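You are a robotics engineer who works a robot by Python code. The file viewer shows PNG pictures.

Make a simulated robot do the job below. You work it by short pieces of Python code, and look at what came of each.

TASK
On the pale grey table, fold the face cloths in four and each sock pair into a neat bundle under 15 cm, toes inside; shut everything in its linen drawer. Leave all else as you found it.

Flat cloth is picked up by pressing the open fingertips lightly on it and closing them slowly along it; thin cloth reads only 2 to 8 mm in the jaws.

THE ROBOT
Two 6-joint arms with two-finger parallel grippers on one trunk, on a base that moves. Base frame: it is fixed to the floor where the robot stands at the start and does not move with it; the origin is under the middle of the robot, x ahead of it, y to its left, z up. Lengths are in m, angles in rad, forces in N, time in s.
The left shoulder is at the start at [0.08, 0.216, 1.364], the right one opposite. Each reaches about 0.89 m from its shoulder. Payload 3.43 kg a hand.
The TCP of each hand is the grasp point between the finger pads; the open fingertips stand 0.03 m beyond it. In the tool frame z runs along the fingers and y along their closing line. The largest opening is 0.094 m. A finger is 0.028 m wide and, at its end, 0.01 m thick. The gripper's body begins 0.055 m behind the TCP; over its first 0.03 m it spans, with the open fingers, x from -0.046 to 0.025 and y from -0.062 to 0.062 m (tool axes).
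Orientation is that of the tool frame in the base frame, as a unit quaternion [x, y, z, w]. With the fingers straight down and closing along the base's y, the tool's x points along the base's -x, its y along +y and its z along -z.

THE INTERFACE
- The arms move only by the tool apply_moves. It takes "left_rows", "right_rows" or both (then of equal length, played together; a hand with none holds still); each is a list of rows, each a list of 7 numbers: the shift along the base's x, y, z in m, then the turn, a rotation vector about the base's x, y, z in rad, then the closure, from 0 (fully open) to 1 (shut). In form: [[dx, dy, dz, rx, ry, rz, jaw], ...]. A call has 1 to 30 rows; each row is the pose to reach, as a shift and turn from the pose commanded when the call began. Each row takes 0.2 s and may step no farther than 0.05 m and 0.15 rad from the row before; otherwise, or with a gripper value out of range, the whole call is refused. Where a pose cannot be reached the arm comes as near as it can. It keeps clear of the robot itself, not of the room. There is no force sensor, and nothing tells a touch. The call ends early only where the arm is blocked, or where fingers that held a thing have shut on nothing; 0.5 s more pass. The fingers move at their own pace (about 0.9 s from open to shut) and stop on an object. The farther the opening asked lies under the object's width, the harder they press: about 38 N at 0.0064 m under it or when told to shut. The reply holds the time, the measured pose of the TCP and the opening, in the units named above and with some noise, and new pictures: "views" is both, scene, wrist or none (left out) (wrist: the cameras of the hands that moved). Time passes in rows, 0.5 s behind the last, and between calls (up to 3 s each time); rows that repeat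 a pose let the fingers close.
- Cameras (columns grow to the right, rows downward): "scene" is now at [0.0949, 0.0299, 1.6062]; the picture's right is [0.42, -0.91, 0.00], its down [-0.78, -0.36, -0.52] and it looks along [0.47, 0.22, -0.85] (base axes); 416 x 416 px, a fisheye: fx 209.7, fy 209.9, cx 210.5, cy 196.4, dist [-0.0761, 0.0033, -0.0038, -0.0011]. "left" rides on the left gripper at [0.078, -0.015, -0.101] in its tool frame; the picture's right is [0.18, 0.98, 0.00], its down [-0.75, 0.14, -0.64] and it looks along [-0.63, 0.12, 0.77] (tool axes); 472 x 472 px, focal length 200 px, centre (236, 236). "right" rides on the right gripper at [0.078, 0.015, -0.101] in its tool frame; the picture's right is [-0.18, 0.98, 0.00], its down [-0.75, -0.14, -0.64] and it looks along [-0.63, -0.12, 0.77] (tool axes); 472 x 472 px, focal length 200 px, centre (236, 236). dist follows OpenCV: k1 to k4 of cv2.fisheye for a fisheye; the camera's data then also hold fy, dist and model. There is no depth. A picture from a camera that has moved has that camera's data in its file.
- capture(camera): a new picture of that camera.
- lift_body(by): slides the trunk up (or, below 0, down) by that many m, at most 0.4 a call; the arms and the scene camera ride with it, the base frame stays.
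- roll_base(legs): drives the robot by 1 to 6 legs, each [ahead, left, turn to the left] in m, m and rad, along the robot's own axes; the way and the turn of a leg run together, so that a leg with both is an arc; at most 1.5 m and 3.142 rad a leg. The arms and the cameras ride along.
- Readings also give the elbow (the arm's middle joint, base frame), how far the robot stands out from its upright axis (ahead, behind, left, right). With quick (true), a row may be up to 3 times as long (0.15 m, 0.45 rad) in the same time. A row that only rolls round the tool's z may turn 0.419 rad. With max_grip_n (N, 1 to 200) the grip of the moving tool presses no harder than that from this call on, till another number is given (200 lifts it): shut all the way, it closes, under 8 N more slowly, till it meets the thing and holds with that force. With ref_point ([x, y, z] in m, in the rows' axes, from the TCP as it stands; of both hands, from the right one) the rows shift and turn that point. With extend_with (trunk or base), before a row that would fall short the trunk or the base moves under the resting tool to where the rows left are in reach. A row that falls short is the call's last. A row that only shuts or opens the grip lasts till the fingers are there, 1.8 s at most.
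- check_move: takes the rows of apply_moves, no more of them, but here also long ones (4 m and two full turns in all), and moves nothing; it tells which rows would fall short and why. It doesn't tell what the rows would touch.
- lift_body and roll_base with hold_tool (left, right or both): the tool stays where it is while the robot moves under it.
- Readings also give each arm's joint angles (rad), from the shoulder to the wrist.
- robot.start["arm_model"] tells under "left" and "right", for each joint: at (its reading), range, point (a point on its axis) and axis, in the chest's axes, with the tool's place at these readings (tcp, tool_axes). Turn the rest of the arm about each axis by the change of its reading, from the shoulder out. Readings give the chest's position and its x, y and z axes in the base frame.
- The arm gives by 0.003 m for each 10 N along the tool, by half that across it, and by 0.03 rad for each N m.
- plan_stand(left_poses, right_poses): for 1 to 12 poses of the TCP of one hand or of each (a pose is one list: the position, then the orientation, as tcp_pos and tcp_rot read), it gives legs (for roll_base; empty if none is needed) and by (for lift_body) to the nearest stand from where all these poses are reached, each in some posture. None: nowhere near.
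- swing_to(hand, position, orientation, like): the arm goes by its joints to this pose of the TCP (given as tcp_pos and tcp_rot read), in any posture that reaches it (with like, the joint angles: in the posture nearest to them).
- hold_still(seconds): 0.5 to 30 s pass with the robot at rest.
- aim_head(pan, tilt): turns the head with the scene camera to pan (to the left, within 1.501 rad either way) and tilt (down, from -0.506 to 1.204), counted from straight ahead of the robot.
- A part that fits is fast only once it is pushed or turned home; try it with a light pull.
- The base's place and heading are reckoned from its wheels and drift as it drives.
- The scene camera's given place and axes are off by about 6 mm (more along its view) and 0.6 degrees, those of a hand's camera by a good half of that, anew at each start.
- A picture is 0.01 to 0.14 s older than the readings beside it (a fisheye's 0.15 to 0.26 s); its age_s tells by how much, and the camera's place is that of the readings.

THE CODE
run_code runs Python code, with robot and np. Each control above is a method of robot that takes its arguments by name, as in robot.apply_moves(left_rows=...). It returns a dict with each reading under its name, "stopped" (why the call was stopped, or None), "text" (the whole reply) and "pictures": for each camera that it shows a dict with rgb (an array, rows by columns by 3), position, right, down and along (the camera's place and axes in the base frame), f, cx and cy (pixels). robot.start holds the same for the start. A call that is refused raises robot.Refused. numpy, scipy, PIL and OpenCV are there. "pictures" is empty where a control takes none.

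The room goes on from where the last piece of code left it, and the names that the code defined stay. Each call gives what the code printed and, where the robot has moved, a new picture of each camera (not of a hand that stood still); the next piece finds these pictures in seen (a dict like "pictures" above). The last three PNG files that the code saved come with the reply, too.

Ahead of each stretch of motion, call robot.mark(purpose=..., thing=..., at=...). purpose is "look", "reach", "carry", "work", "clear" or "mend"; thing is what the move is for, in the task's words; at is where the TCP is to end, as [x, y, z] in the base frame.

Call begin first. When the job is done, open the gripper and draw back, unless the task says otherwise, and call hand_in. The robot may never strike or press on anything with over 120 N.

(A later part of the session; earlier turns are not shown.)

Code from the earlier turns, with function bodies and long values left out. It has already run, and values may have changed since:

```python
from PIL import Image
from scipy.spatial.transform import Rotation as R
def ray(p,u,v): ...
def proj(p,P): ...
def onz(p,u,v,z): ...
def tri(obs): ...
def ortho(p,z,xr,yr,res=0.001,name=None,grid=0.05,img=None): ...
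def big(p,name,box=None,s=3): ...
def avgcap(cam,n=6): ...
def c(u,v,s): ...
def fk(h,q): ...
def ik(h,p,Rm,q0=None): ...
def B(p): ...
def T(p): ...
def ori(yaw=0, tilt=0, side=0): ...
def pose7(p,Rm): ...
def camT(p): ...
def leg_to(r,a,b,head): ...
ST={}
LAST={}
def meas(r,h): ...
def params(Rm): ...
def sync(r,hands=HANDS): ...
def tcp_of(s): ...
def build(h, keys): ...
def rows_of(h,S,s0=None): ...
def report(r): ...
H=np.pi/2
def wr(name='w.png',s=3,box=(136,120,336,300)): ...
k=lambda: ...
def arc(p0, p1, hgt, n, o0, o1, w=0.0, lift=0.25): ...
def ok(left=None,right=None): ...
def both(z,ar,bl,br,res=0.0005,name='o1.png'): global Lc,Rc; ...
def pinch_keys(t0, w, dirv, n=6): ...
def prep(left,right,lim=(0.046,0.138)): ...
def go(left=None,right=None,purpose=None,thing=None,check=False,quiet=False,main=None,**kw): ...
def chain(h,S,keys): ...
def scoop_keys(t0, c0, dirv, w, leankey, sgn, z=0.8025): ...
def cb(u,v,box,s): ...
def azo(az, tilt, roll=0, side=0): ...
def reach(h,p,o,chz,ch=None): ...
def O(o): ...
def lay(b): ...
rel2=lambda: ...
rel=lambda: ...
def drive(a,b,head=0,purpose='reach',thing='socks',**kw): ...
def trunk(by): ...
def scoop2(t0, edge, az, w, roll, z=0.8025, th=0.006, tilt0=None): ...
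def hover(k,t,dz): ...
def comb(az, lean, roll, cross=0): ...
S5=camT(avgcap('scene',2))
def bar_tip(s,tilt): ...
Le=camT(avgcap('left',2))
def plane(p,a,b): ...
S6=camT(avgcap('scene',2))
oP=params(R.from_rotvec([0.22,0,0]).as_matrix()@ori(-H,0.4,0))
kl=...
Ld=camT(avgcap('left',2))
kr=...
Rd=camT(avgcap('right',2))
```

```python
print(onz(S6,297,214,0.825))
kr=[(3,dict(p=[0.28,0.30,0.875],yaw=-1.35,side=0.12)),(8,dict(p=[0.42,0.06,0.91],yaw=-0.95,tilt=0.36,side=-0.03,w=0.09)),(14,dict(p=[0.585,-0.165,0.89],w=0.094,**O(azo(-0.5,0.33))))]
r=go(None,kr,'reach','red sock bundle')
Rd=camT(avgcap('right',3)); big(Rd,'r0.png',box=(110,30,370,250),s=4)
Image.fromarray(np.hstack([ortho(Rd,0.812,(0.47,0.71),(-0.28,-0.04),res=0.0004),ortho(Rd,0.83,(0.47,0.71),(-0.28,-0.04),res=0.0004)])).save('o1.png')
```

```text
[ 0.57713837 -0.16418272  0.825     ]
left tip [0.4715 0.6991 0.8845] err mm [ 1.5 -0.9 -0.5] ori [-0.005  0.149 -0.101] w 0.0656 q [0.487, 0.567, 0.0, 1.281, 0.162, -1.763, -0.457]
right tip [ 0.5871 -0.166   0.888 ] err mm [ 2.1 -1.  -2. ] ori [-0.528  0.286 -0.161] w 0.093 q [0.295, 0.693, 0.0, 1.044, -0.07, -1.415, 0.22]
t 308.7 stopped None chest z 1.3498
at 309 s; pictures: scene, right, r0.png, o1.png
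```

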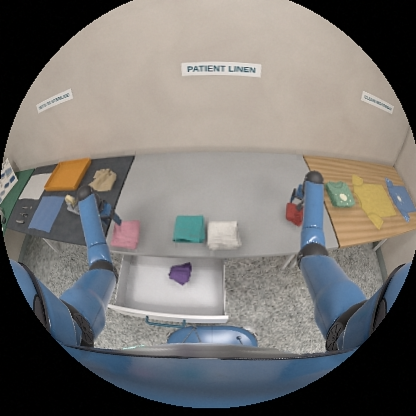

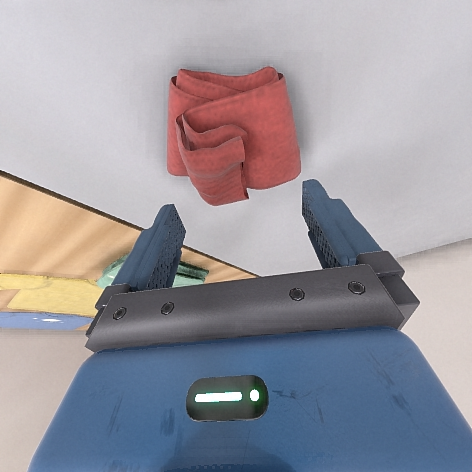

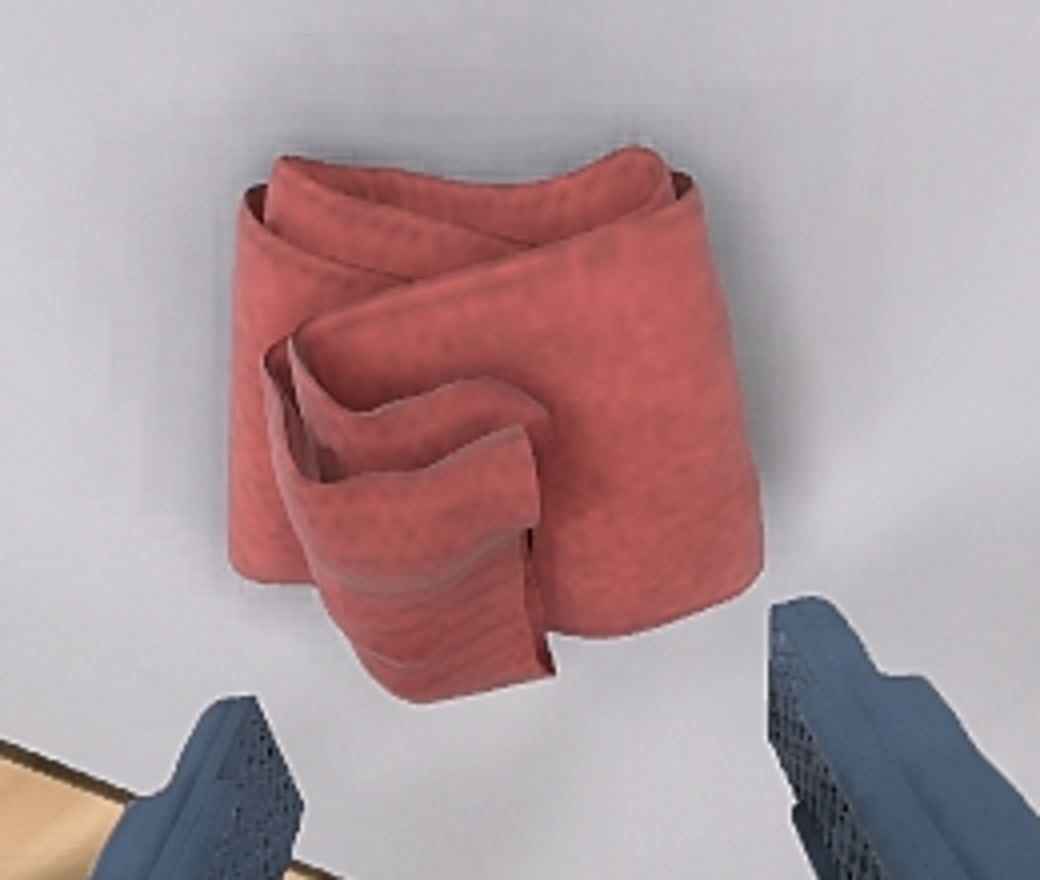

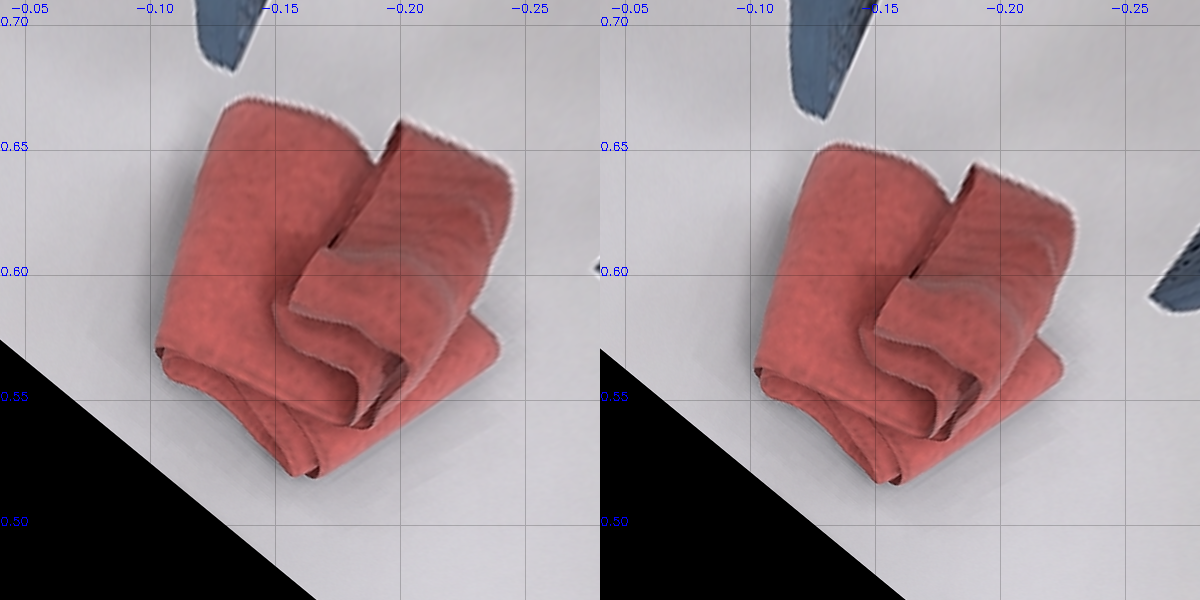

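```python
kr=[(3,dict(p=[0.560,-0.152,0.855],**O(azo(-0.57,0.3)))),(8,dict(p=[0.567,-0.157,0.8105]))]
r=go(None,kr,'reach','red sock bundle')
Rd=camT(avgcap('right',1)); big(Rd,'r0.png',box=(110,90,370,310),s=3)
```

```text
left tip [0.4713 0.6993 0.8844] err mm [ 1.3 -0.7 -0.6] ori [-0.005  0.149 -0.103] w 0.0656 q [0.489, 0.567, 0.0, 1.281, 0.162, -1.761, -0.457]
right tip [ 0.5696 -0.1581  0.8096] err mm [ 2.6 -1.1 -0.9] ori [-0.59   0.251 -0.162] w 0.093 q [0.284, 0.665, 0.0, 0.853, -0.089, -1.232, 0.312]
t 310.8 stopped None chest z 1.3499
at 311 s; pictures: scene, right, r0.png
```

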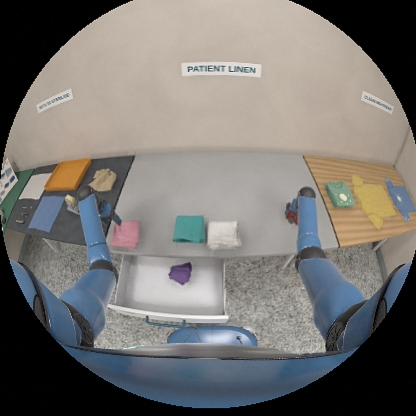

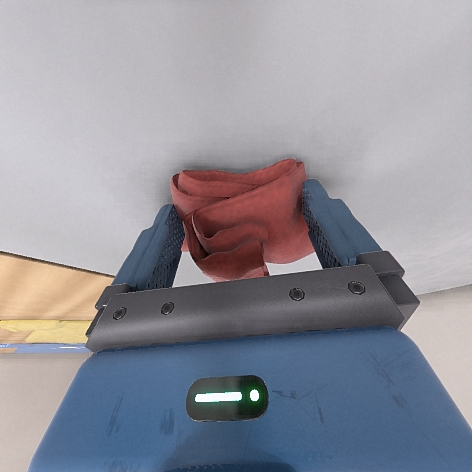

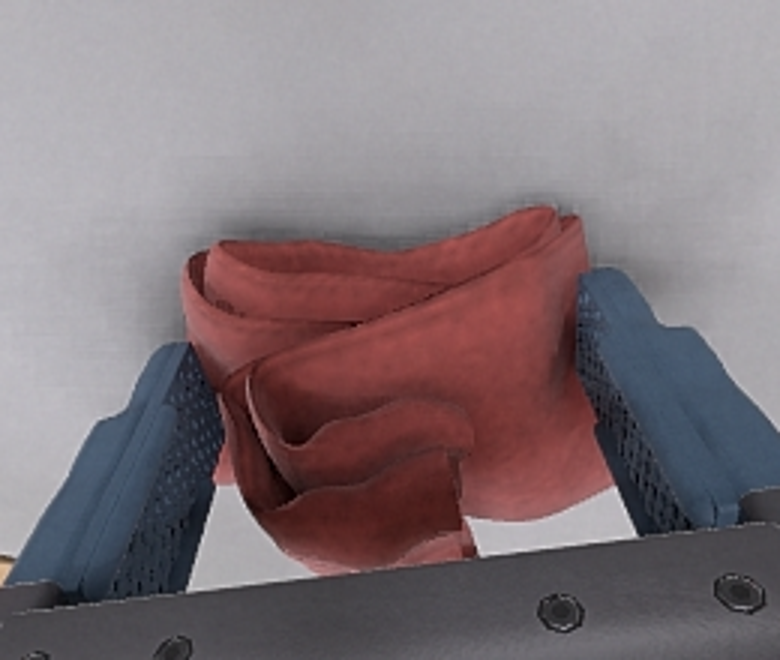

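```python
print(LAST['r']['time'],np.round(ST['right'],3))
kr=[(1,dict(w=0.088,z=0.8085)),(8,dict(w=0.03)),(9,{}),(13,dict(d=[-0.015,0.01,0.06]))]
r=go(None,kr,'reach','red sock bundle',max_grip_n=12)
Rd=camT(avgcap('right',1)); big(Rd,'r0.png',box=(110,90,370,310),s=3)
S5=camT(avgcap('scene',2)); big(S5,'s1.png',box=(255,160,345,250),s=8)
```

```text
310.8 [ 0.567 -0.157  0.81  -0.591  0.251 -0.165  0.094]
STOPPED time: 325.6
left_tcp_pos: [0.6884, 0.487, 0.914]
left_tcp_rot: [0.181, 0.979, -0.064, 0.064]
left_width: 0.0656
left_joint angles: [0.487, 0.567, 0.0, 1.281, 0.162, -1.763, -0.457]
left_elbow: [0.354, 0.476, 1.064]
right_tcp_pos: [0.4699, -0.3451, 0.8368]
right_tcp_rot: [0.446, 0.882, -0.069, 0.135]
right_width: 0.0291
right_joint angles: [0.283, 0.665, 0.0, 0.85, -0.094, -1.225, 0.314]
right_elbow: [0.181, -0.107, 1.087]
right joints allow a turn about the tool's z of: [2.618, -3.316]
trunk travel left (down, up): [-0.681, 0.159]
robot x, y, heading: [-0.0228, 0.2694, -0.359]
stands out: [0.71, 0.4, 0.52, 0.45]
chest position: [-0.0204, 0.2737, 1.3498]
chest axes: [[0.9363, -0.3512, 0.0], [0.3512, 0.9363, -0.0002], [0.0001, 0.0001, 1.0]]
head pan, tilt: [0.0, 0.85]
stopped in row 10 (right hand): the held thing left the tool; the commanded pose is now the measured one
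left tip [0.4714 0.6991 0.8845] err mm [ 1.4 -0.9 -0.5] ori [-0.005  0.149 -0.103] w 0.0656 q [0.487, 0.567, 0.0, 1.281, 0.162, -1.763, -0.457]
right tip [ 0.5702 -0.1577  0.8082] err mm [ 18.2 -10.7 -60.3] ori [-0.59   0.255 -0.169] w 0.0291 q [0.283, 0.665, 0.0, 0.85, -0.094, -1.225, 0.314]
t 325.6 stopped stopped in row 10 (right hand): the held thing left the tool; the commanded pose is now the measured one chest z 1.3498
Traceback (most recent call last):
  File "code90", line 4, in <module>
    r=go(None,kr,'reach','red sock bundle',max_grip_n=12)
  File "code24", line 29, in go
    if r['stopped']: print('STOPPED',r['text']); report(r); raise Exception('stopped')
                                                            ^^^^^^^^^^^^^^^^^^^^^^^^^^
Exception: stopped
at 326 s; pictures: scene, right
```

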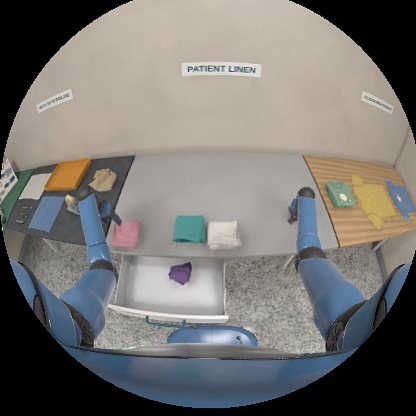

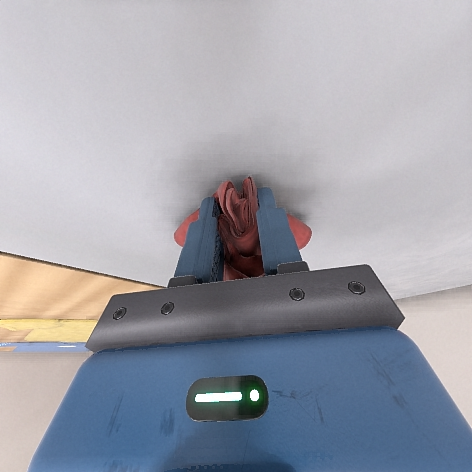

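```python
r=LAST['r']; sync(r,['right']); ST['right'][6]=0.03
Rd=camT(avgcap('right',3)); big(Rd,'r0.png',box=(150,150,330,300),s=6)
S5=camT(avgcap('scene',4)); big(S5,'s1.png',box=(265,180,325,240),s=12)
```

```text
at 326 s; pictures: r0.png, s1.png
```

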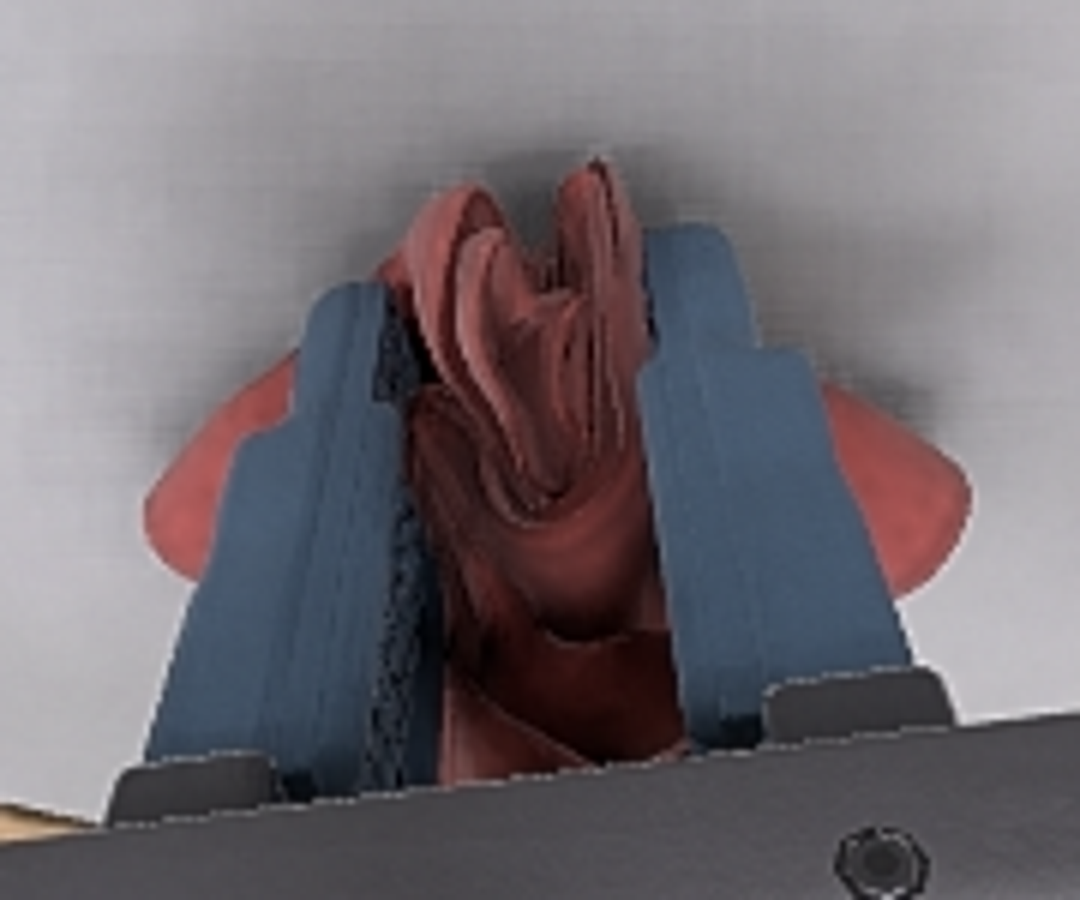

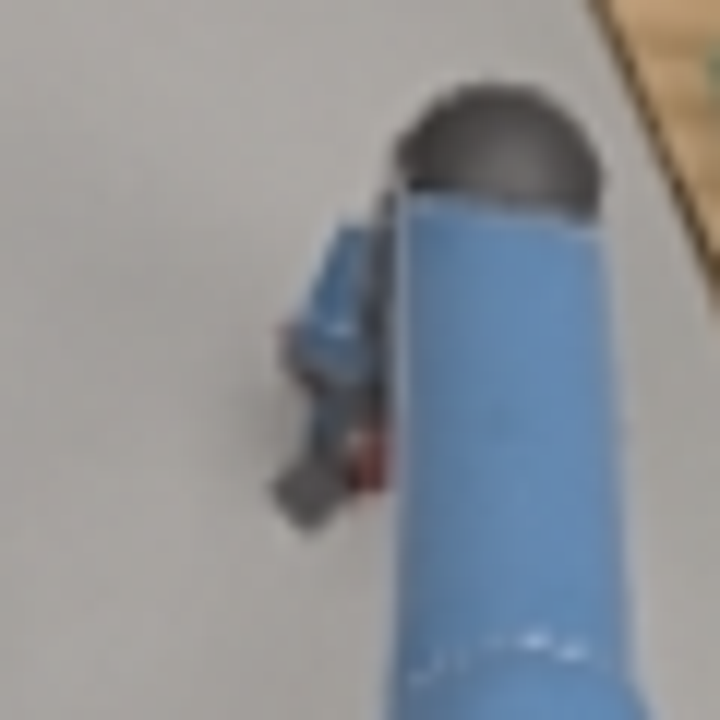

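```python
r=go(None,[(1,dict(w=0.022)),(2,dict(w=0.014)),(4,{}),(9,dict(d=[-0.018,0.012,0.07]))],'carry','red sock bundle',max_grip_n=10)
Rd=camT(avgcap('right',1)); big(Rd,'r0.png',box=(130,110,350,310),s=4)
S5=camT(avgcap('scene',2)); big(S5,'s1.png',box=(255,160,345,250),s=8)
```

```text
left tip [0.4716 0.6991 0.8844] err mm [ 1.6 -0.9 -0.6] ori [-0.005  0.149 -0.101] w 0.0656 q [0.489, 0.567, 0.0, 1.281, 0.162, -1.763, -0.457]
right tip [ 0.5524 -0.1466  0.8789] err mm [ 0.2 -0.9  0.7] ori [-0.588  0.255 -0.17 ] w 0.0233 q [0.271, 0.579, 0.0, 1.222, -0.094, -1.51, 0.297]
t 329.4 stopped None chest z 1.3498
at 330 s; pictures: scene, right, r0.png, s1.png
```

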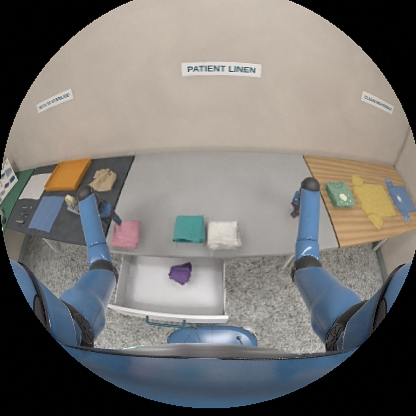

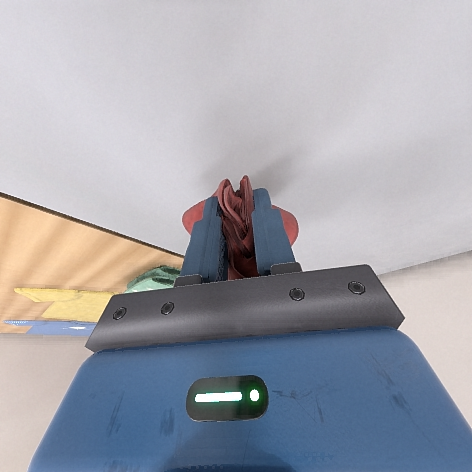

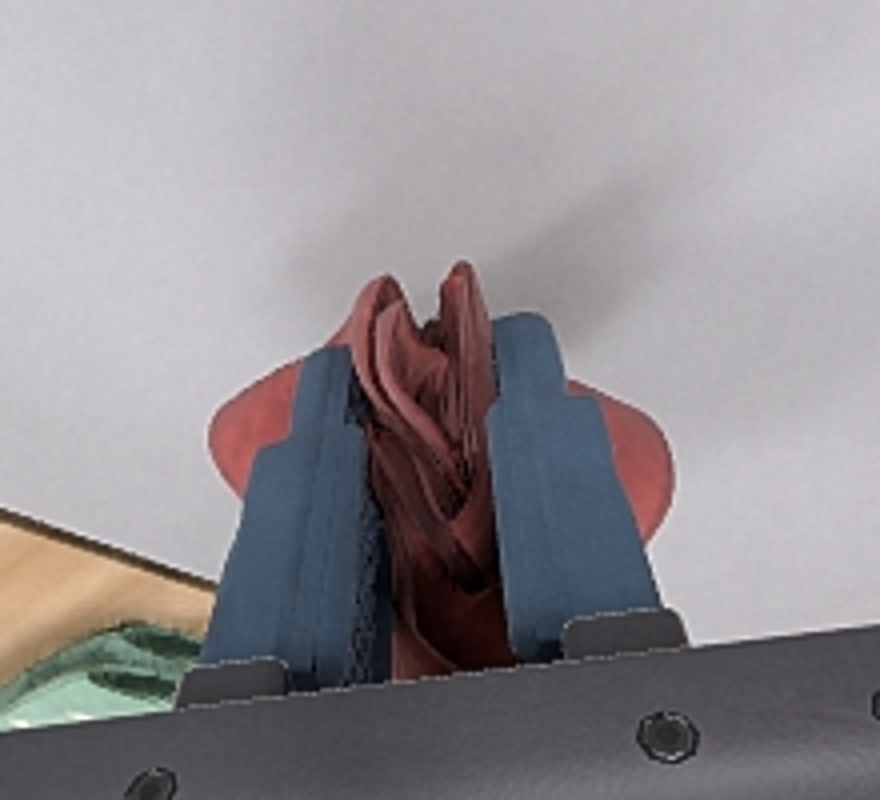

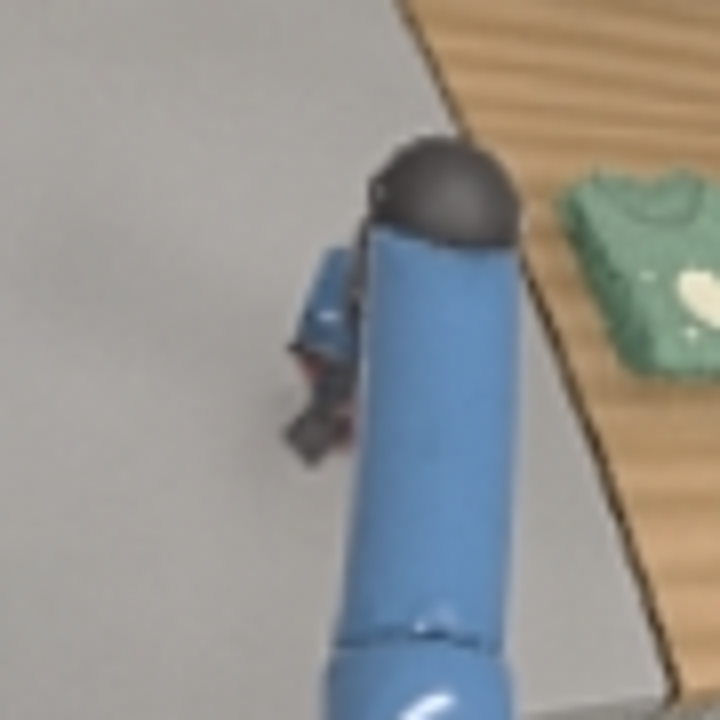

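```python
oQ=params(R.from_rotvec([-0.15,0,0]).as_matrix()@ori(-H+0.02,0.38,0))
kr=[(4,dict(p=[0.45,-0.05,0.905],yaw=-0.85,tilt=0.35)),(9,dict(p=[0.30,0.17,0.895],yaw=-1.3,tilt=0.38,side=-0.12)),(13,dict(p=[0.27,0.315,0.85],**O(oQ))),(16,dict(p=[0.295,0.335,0.775])),(20,dict(p=[0.335,0.32,0.685])),(24,dict(p=[0.355,0.313,0.635]))]
r=go(None,kr,'carry','red sock bundle')
Rd=camT(avgcap('right',1)); big(Rd,'r0.png',s=1.6)
r=go(None,[(3,dict(w=0.07,d=[-0.002,0,0.008])),(4,{}),(7,dict(d=[-0.028,0.01,0.07])),(10,dict(p=[0.285,0.30,0.81]))],'clear','red sock bundle')
Rd=camT(avgcap('right',2)); big(Rd,'r1.png',box=(150,40,400,280),s=4)
ortho(Rd,0.637,(0.24,0.5),(0.19,0.5),res=0.0004,name='o1.png');
```

```text
left tip [0.4715 0.6991 0.8844] err mm [ 1.5 -0.9 -0.6] ori [-0.005  0.149 -0.103] w 0.0656 q [0.489, 0.567, 0.0, 1.281, 0.162, -1.763, -0.457]
right tip [0.3544 0.3121 0.6353] err mm [-0.6 -0.9  0.3] ori [-1.549  0.38  -0.149] w 0.0218 q [-0.791, 0.374, 0.0, 0.737, -0.449, -0.986, 2.546]
t 335.7 stopped None chest z 1.3498
left tip [0.4718 0.6993 0.8842] err mm [ 1.8 -0.7 -0.8] ori [-0.005  0.149 -0.103] w 0.0656 q [0.489, 0.567, 0.0, 1.281, 0.162, -1.763, -0.457]
right tip [0.2841 0.299  0.8097] err mm [-0.9 -1.  -0.3] ori [-1.544  0.378 -0.147] w 0.0697 q [-0.899, 0.065, 0.0, 1.733, -0.387, -1.662, 2.363]
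t 338.3 stopped None chest z 1.3498
at 338 s; pictures: scene, right, r0.png, r1.png, o1.png
```

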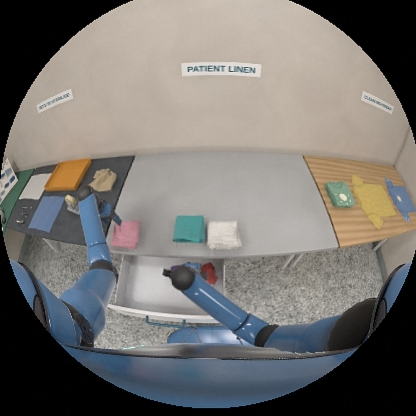

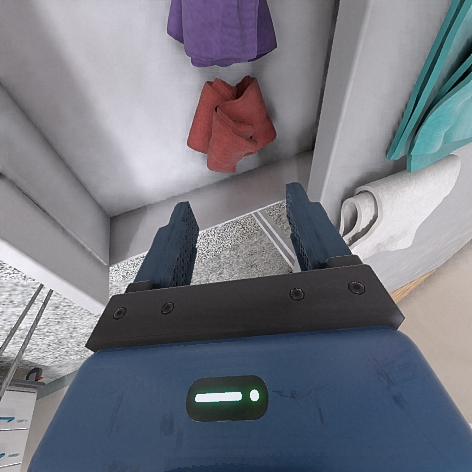

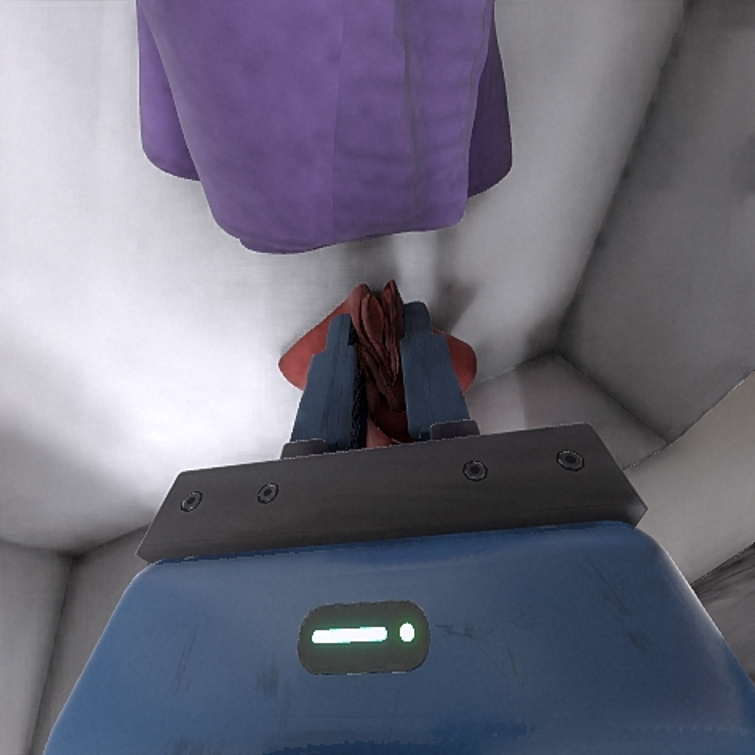

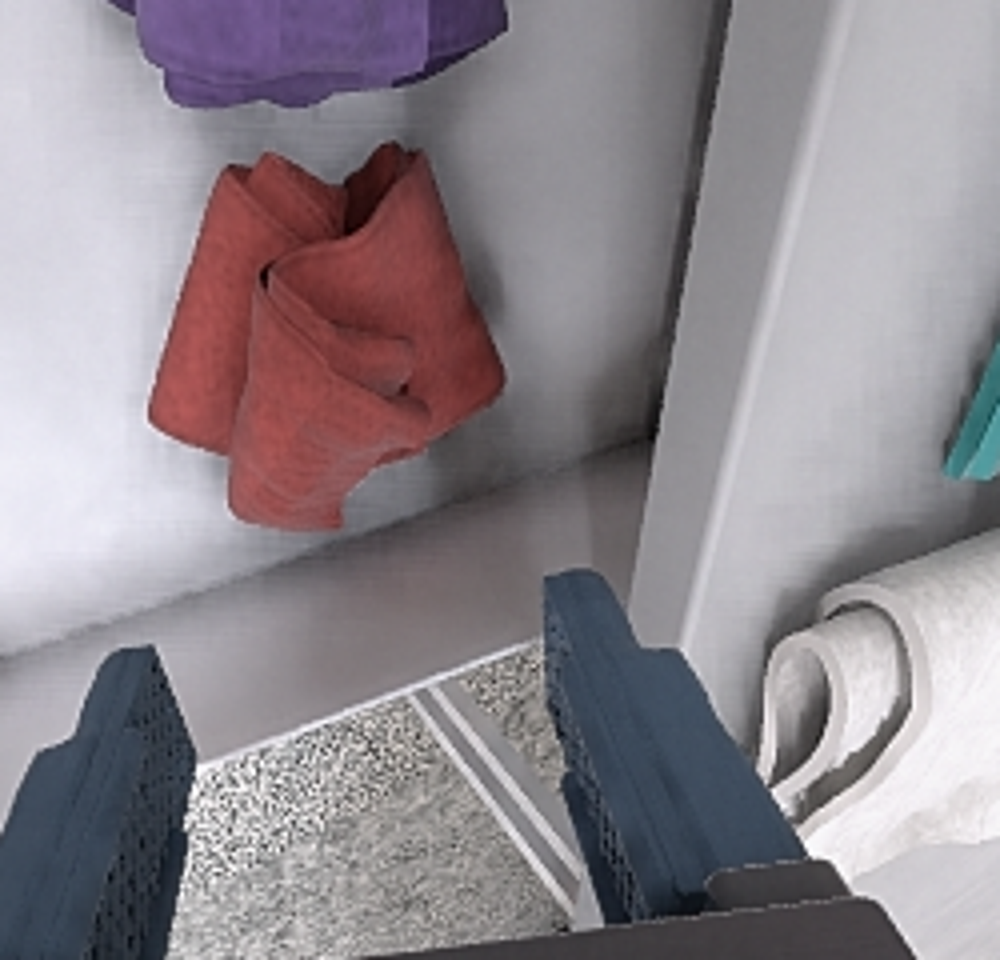

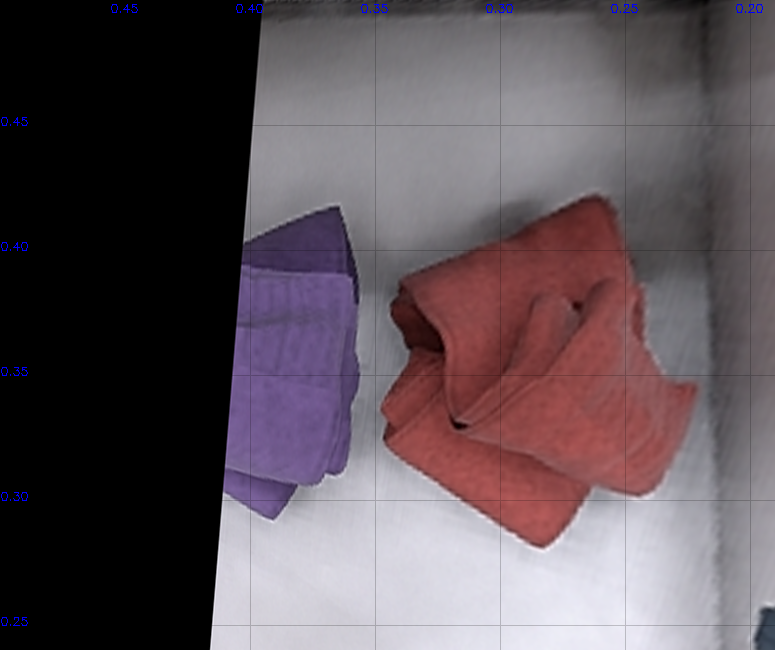

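```python
Rred=Rd
kr=[(4,dict(p=[0.31,0.26,0.87],yaw=-1.1,tilt=0.35,side=-0.08)),(12,dict(p=[0.485,0.175,0.885],yaw=0,tilt=0.12,side=0.12,w=0.068))]
r=go(None,kr,'reach','white face cloth')
Rd=camT(avgcap('right',3)); big(Rd,'r0.png',box=(100,0,472,260),s=2.8)
ortho(Rd,0.818,(0.37,0.6),(0.08,0.46),res=0.0004,name='o1.png');
```

```text
left tip [0.4715 0.6991 0.8844] err mm [ 1.5 -0.9 -0.6] ori [-0.005  0.149 -0.103] w 0.0656 q [0.487, 0.567, 0.0, 1.281, 0.162, -1.763, -0.457]
right tip [0.4849 0.1738 0.885 ] err mm [-0.1 -1.2  0. ] ori [0.    0.12  0.122] w 0.0697 q [-0.215, 0.461, 0.0, 1.464, 0.093, -1.778, 0.257]
t 341.5 stopped None chest z 1.3498
at 341 s; pictures: scene, right, r0.png, o1.png
```

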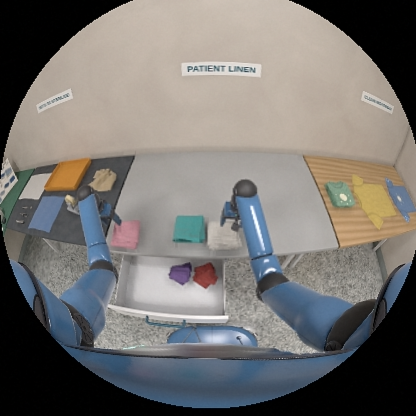

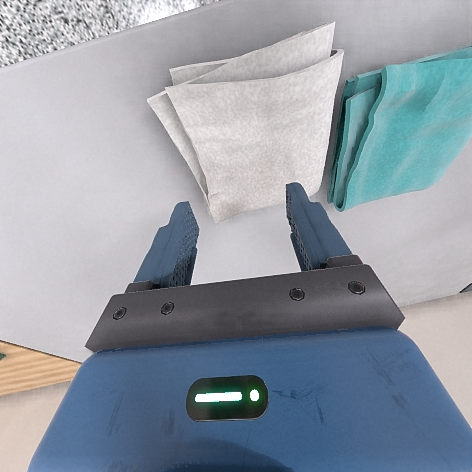

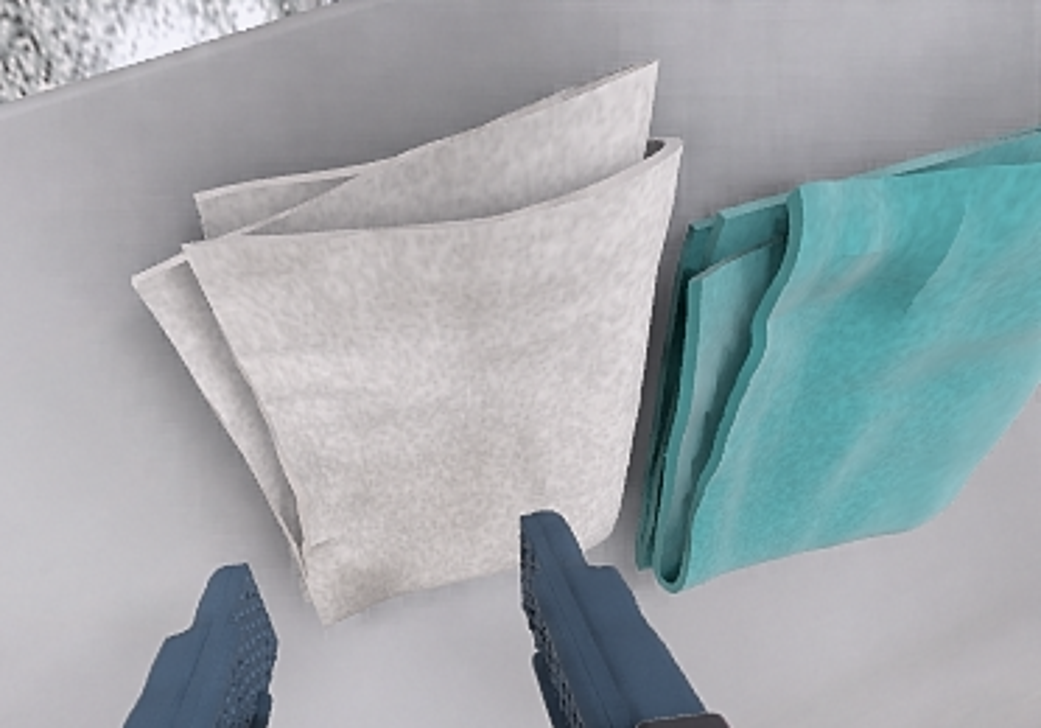

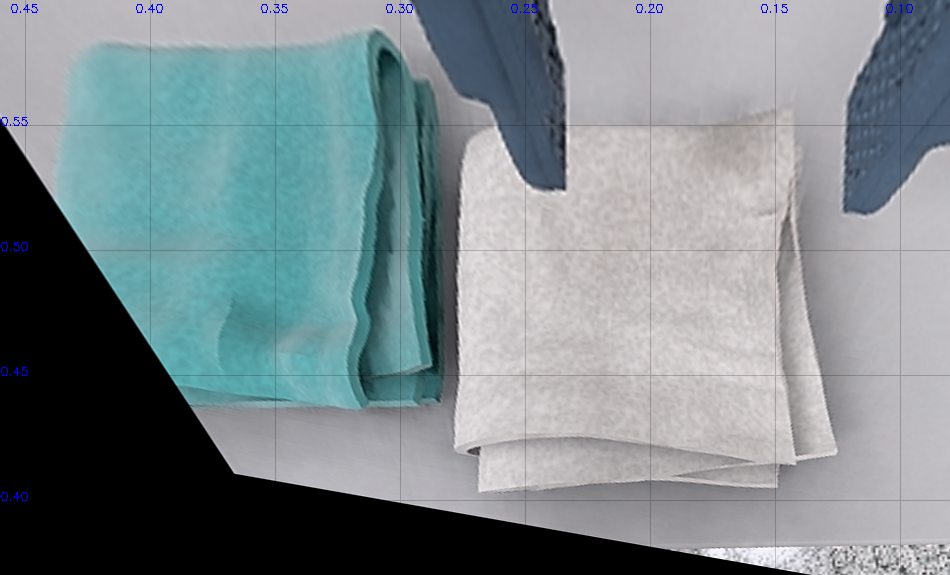

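```python
def scoop4(t0,edge,az,w,roll,th=0.011,cap=0.36):
    dv=np.array([np.cos(az),np.sin(az)]); inner=np.array(edge)+dv*w; ks=[]
    for dt,ww,wa in [(0,w,w),(1,w-0.004,w-0.003),(5,(w+0.022)/2,(w+0.022)/2),(8,0.026,0.026),(9,0.0,0.021),(11,0.0,0.017)]:
        ln=min(cap,np.arcsin(th/(wa+0.01)))
        ks.append((t0+dt,dict(p=[*(inner-dv*wa/2),0.8003+(wa/2+0.005)*np.sin(ln)],w=ww,**O(azo(az,ln,roll)))))
    return ks
sr=scoop4(6,[0.478,0.129],H,0.07,-H)
r=go(None,[hover(sr[0],3,0.035)]+sr,'reach','white face cloth',max_grip_n=25)
Rd=camT(avgcap('right',1)); big(Rd,'r0.png',box=(110,60,400,300),s=3)
r=go(None,[(3,dict(d=[0,0.012,0.04])),(7,dict(p=[0.472,0.225,0.925],tilt=0.2,side=0.25))],'carry','white face cloth')
Rd=camT(avgcap('right',1)); big(Rd,'r1.png',box=(110,40,400,300),s=3)
S5=camT(avgcap('scene',2)); big(S5,'s1.png',box=(165,180,275,270),s=8)
```

```text
left tip [0.471  0.6992 0.8847] err mm [ 1.  -0.8 -0.3] ori [-0.005  0.151 -0.103] w 0.0656 q [0.489, 0.567, 0.0, 1.281, 0.162, -1.761, -0.457]
right tip [0.478  0.1904 0.8083] err mm [ 0.  -0.1  3.3] ori [0.007 0.004 0.369] w 0.0155 q [-0.131, 0.476, 0.0, 1.155, 0.365, -1.574, 0.147]
t 345.3 stopped None chest z 1.3499
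left tip [0.4715 0.6991 0.8845] err mm [ 1.5 -0.9 -0.5] ori [-0.005  0.149 -0.101] w 0.0656 q [0.487, 0.567, 0.0, 1.281, 0.162, -1.763, -0.457]
right tip [0.4714 0.2249 0.9254] err mm [-0.6 -0.1  0.4] ori [-0.004  0.204  0.251] w 0.0138 q [-0.276, 0.415, 0.0, 1.639, 0.18, -1.78, 0.377]
t 348.1 stopped None chest z 1.3498
at 348 s; pictures: scene, right, r0.png, r1.png, s1.png
```

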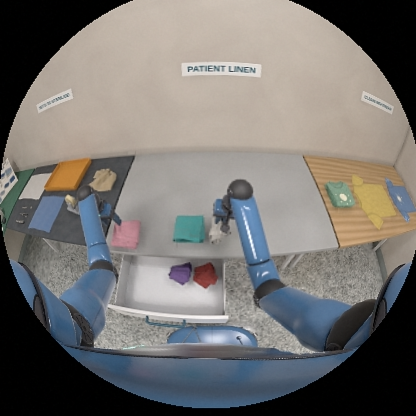

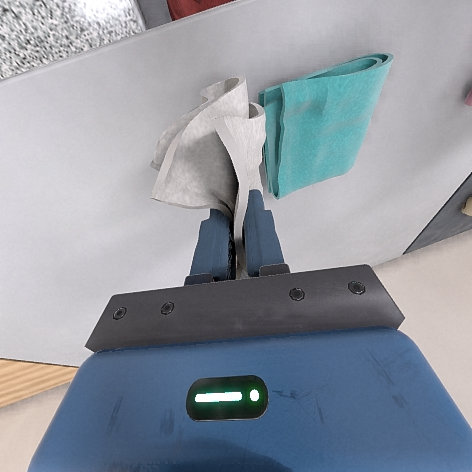

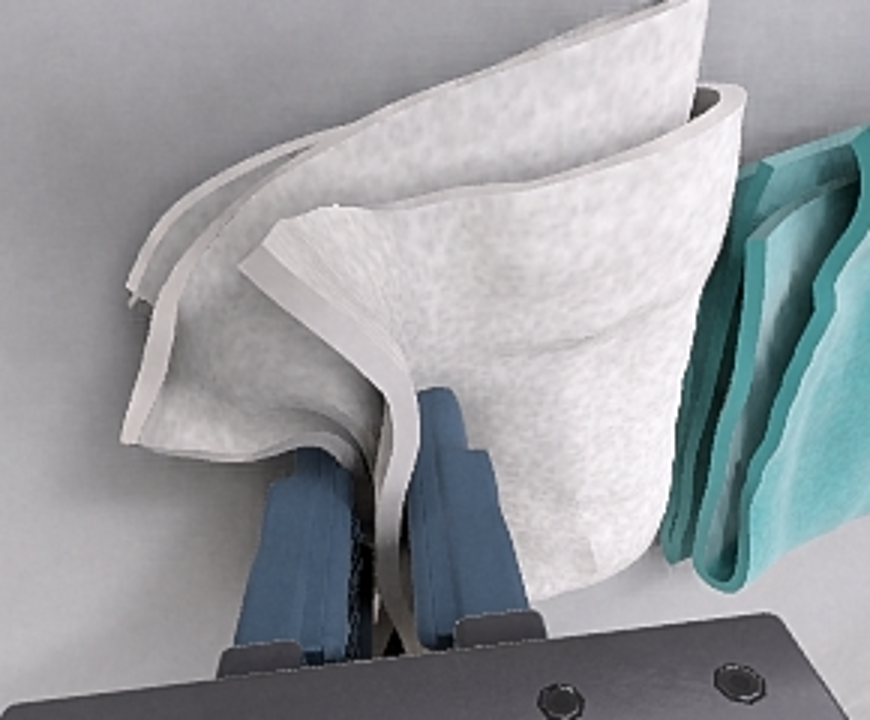

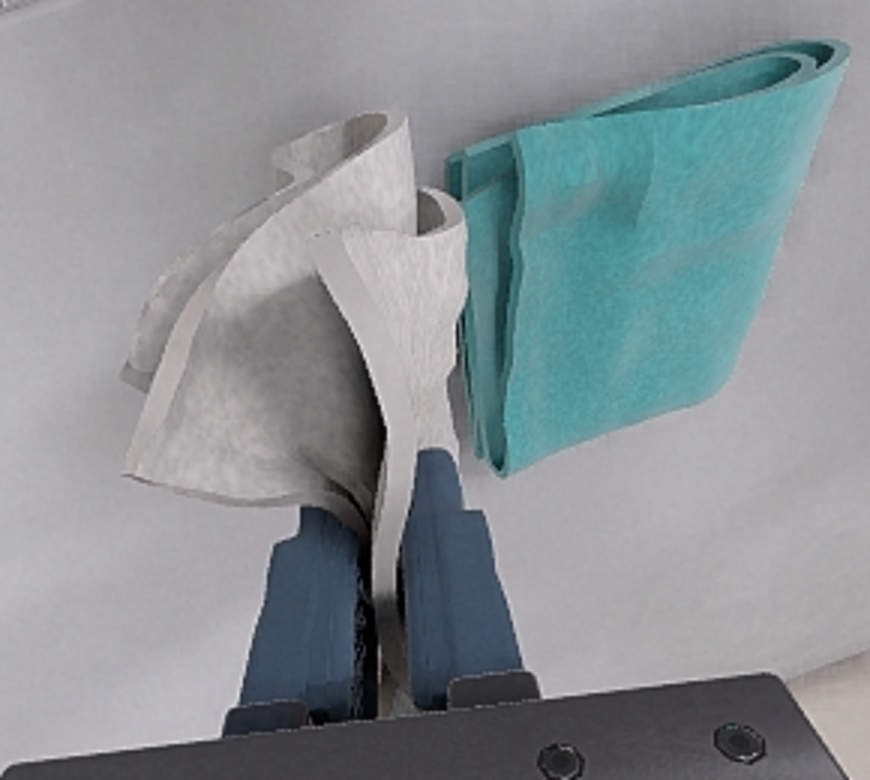

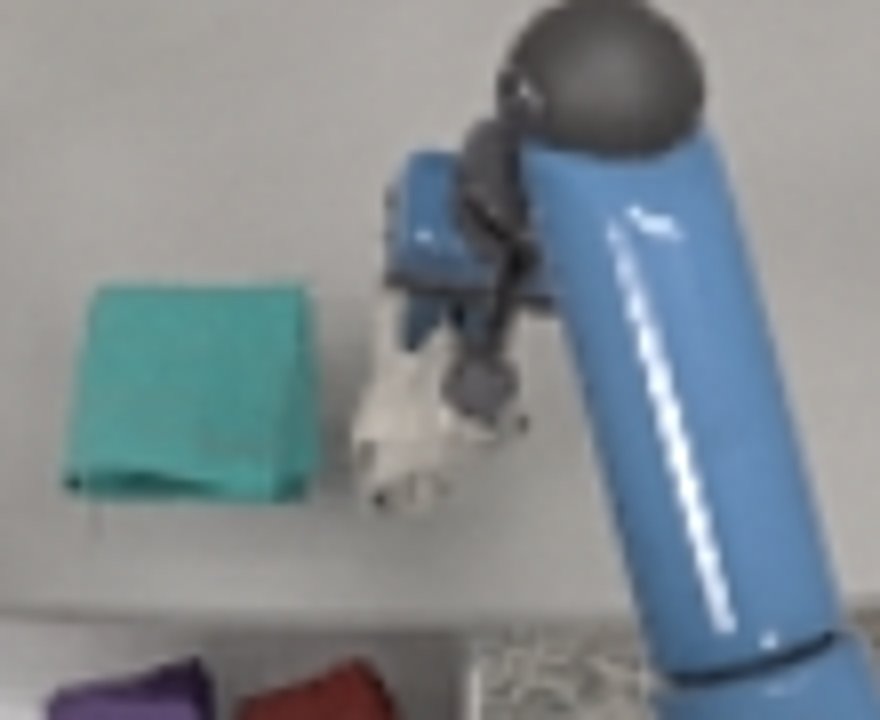

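```python
YR=-H+0.02
kr=[(5,dict(p=[0.37,0.265,0.925],yaw=-0.65,tilt=0.42,side=0.17)),(10,dict(p=[0.285,0.30,0.895],yaw=-1.3,tilt=0.38,side=0.06)),(14,dict(p=[0.268,0.305,0.80],yaw=YR,tilt=0.2,side=0)),(18,dict(p=[0.266,0.294,0.715],tilt=0.05)),(21,dict(p=[0.24,0.292,0.675],tilt=-0.05)),(25,dict(p=[0.204,0.292,0.636],tilt=-0.15))]
r=go(None,kr,'carry','white face cloth')
Rd=camT(avgcap('right',2)); big(Rd,'r0.png',s=2)
ortho(Rd,0.632,(0.1,0.45),(0.19,0.5),res=0.0005,name='o1.png');
```

```text
left tip [0.4714 0.699  0.8844] err mm [ 1.4 -1.  -0.6] ori [-0.005  0.149 -0.103] w 0.0656 q [0.489, 0.567, 0.0, 1.281, 0.162, -1.763, -0.457]
right tip [0.2033 0.2915 0.6358] err mm [-0.7 -0.5 -0.2] ori [-1.549 -0.144  0.   ] w 0.0117 q [-0.749, 0.126, 0.0, 1.155, 0.101, -1.386, 2.285]
t 354.0 stopped None chest z 1.3498
at 354 s; pictures: scene, right, r0.png, o1.png
```

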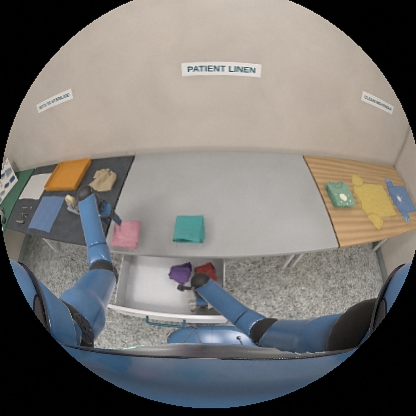

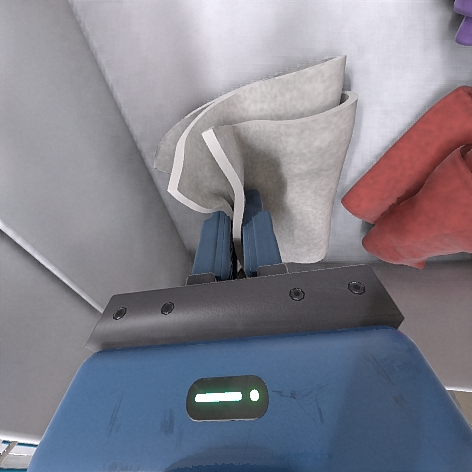

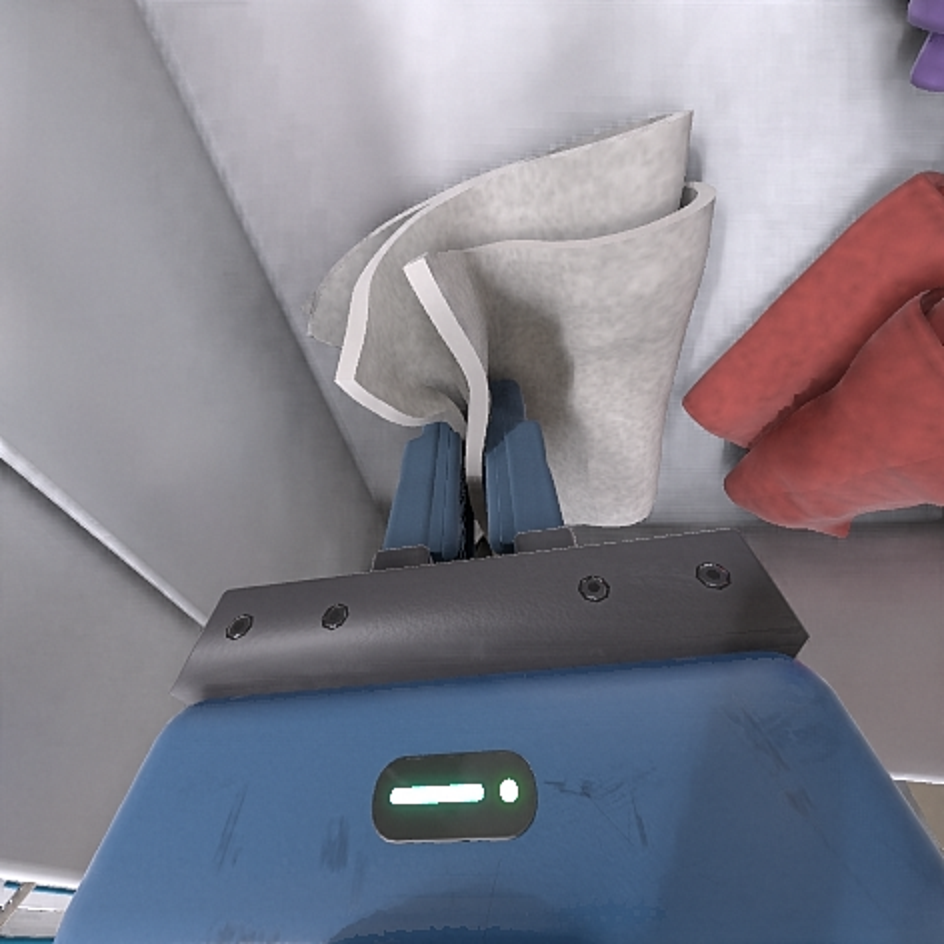

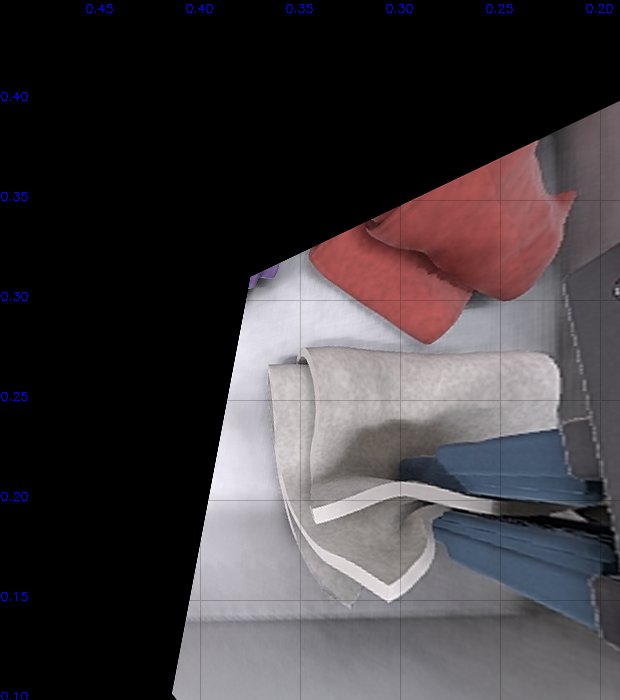

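```python
kr=[(3,dict(w=0.048,d=[-0.012,0,0.001],tilt=-0.2)),(4,{}),(7,dict(d=[0.0,0,0.05],tilt=-0.17)),(12,dict(p=[0.235,0.26,0.80],tilt=0.1))]
r=go(None,kr,'clear','white face cloth')
Rd=camT(avgcap('right',2)); big(Rd,'r0.png',box=(100,0,420,260),s=3.3)
ortho(Rd,0.635,(0.1,0.45),(0.19,0.5),res=0.0004,name='o1.png');
```

```text
left tip [0.4715 0.6991 0.8844] err mm [ 1.5 -0.9 -0.6] ori [-0.005  0.149 -0.103] w 0.0656 q [0.489, 0.567, 0.0, 1.281, 0.162, -1.763, -0.457]
right tip [0.2343 0.2591 0.8002] err mm [-0.7 -0.9  0.2] ori [-1.55   0.101 -0.   ] w 0.0476 q [-0.733, -0.052, 0.0, 1.89, -0.07, -1.763, 2.278]
t 357.2 stopped None chest z 1.3498
at 357 s; pictures: scene, right, r0.png, o1.png
```

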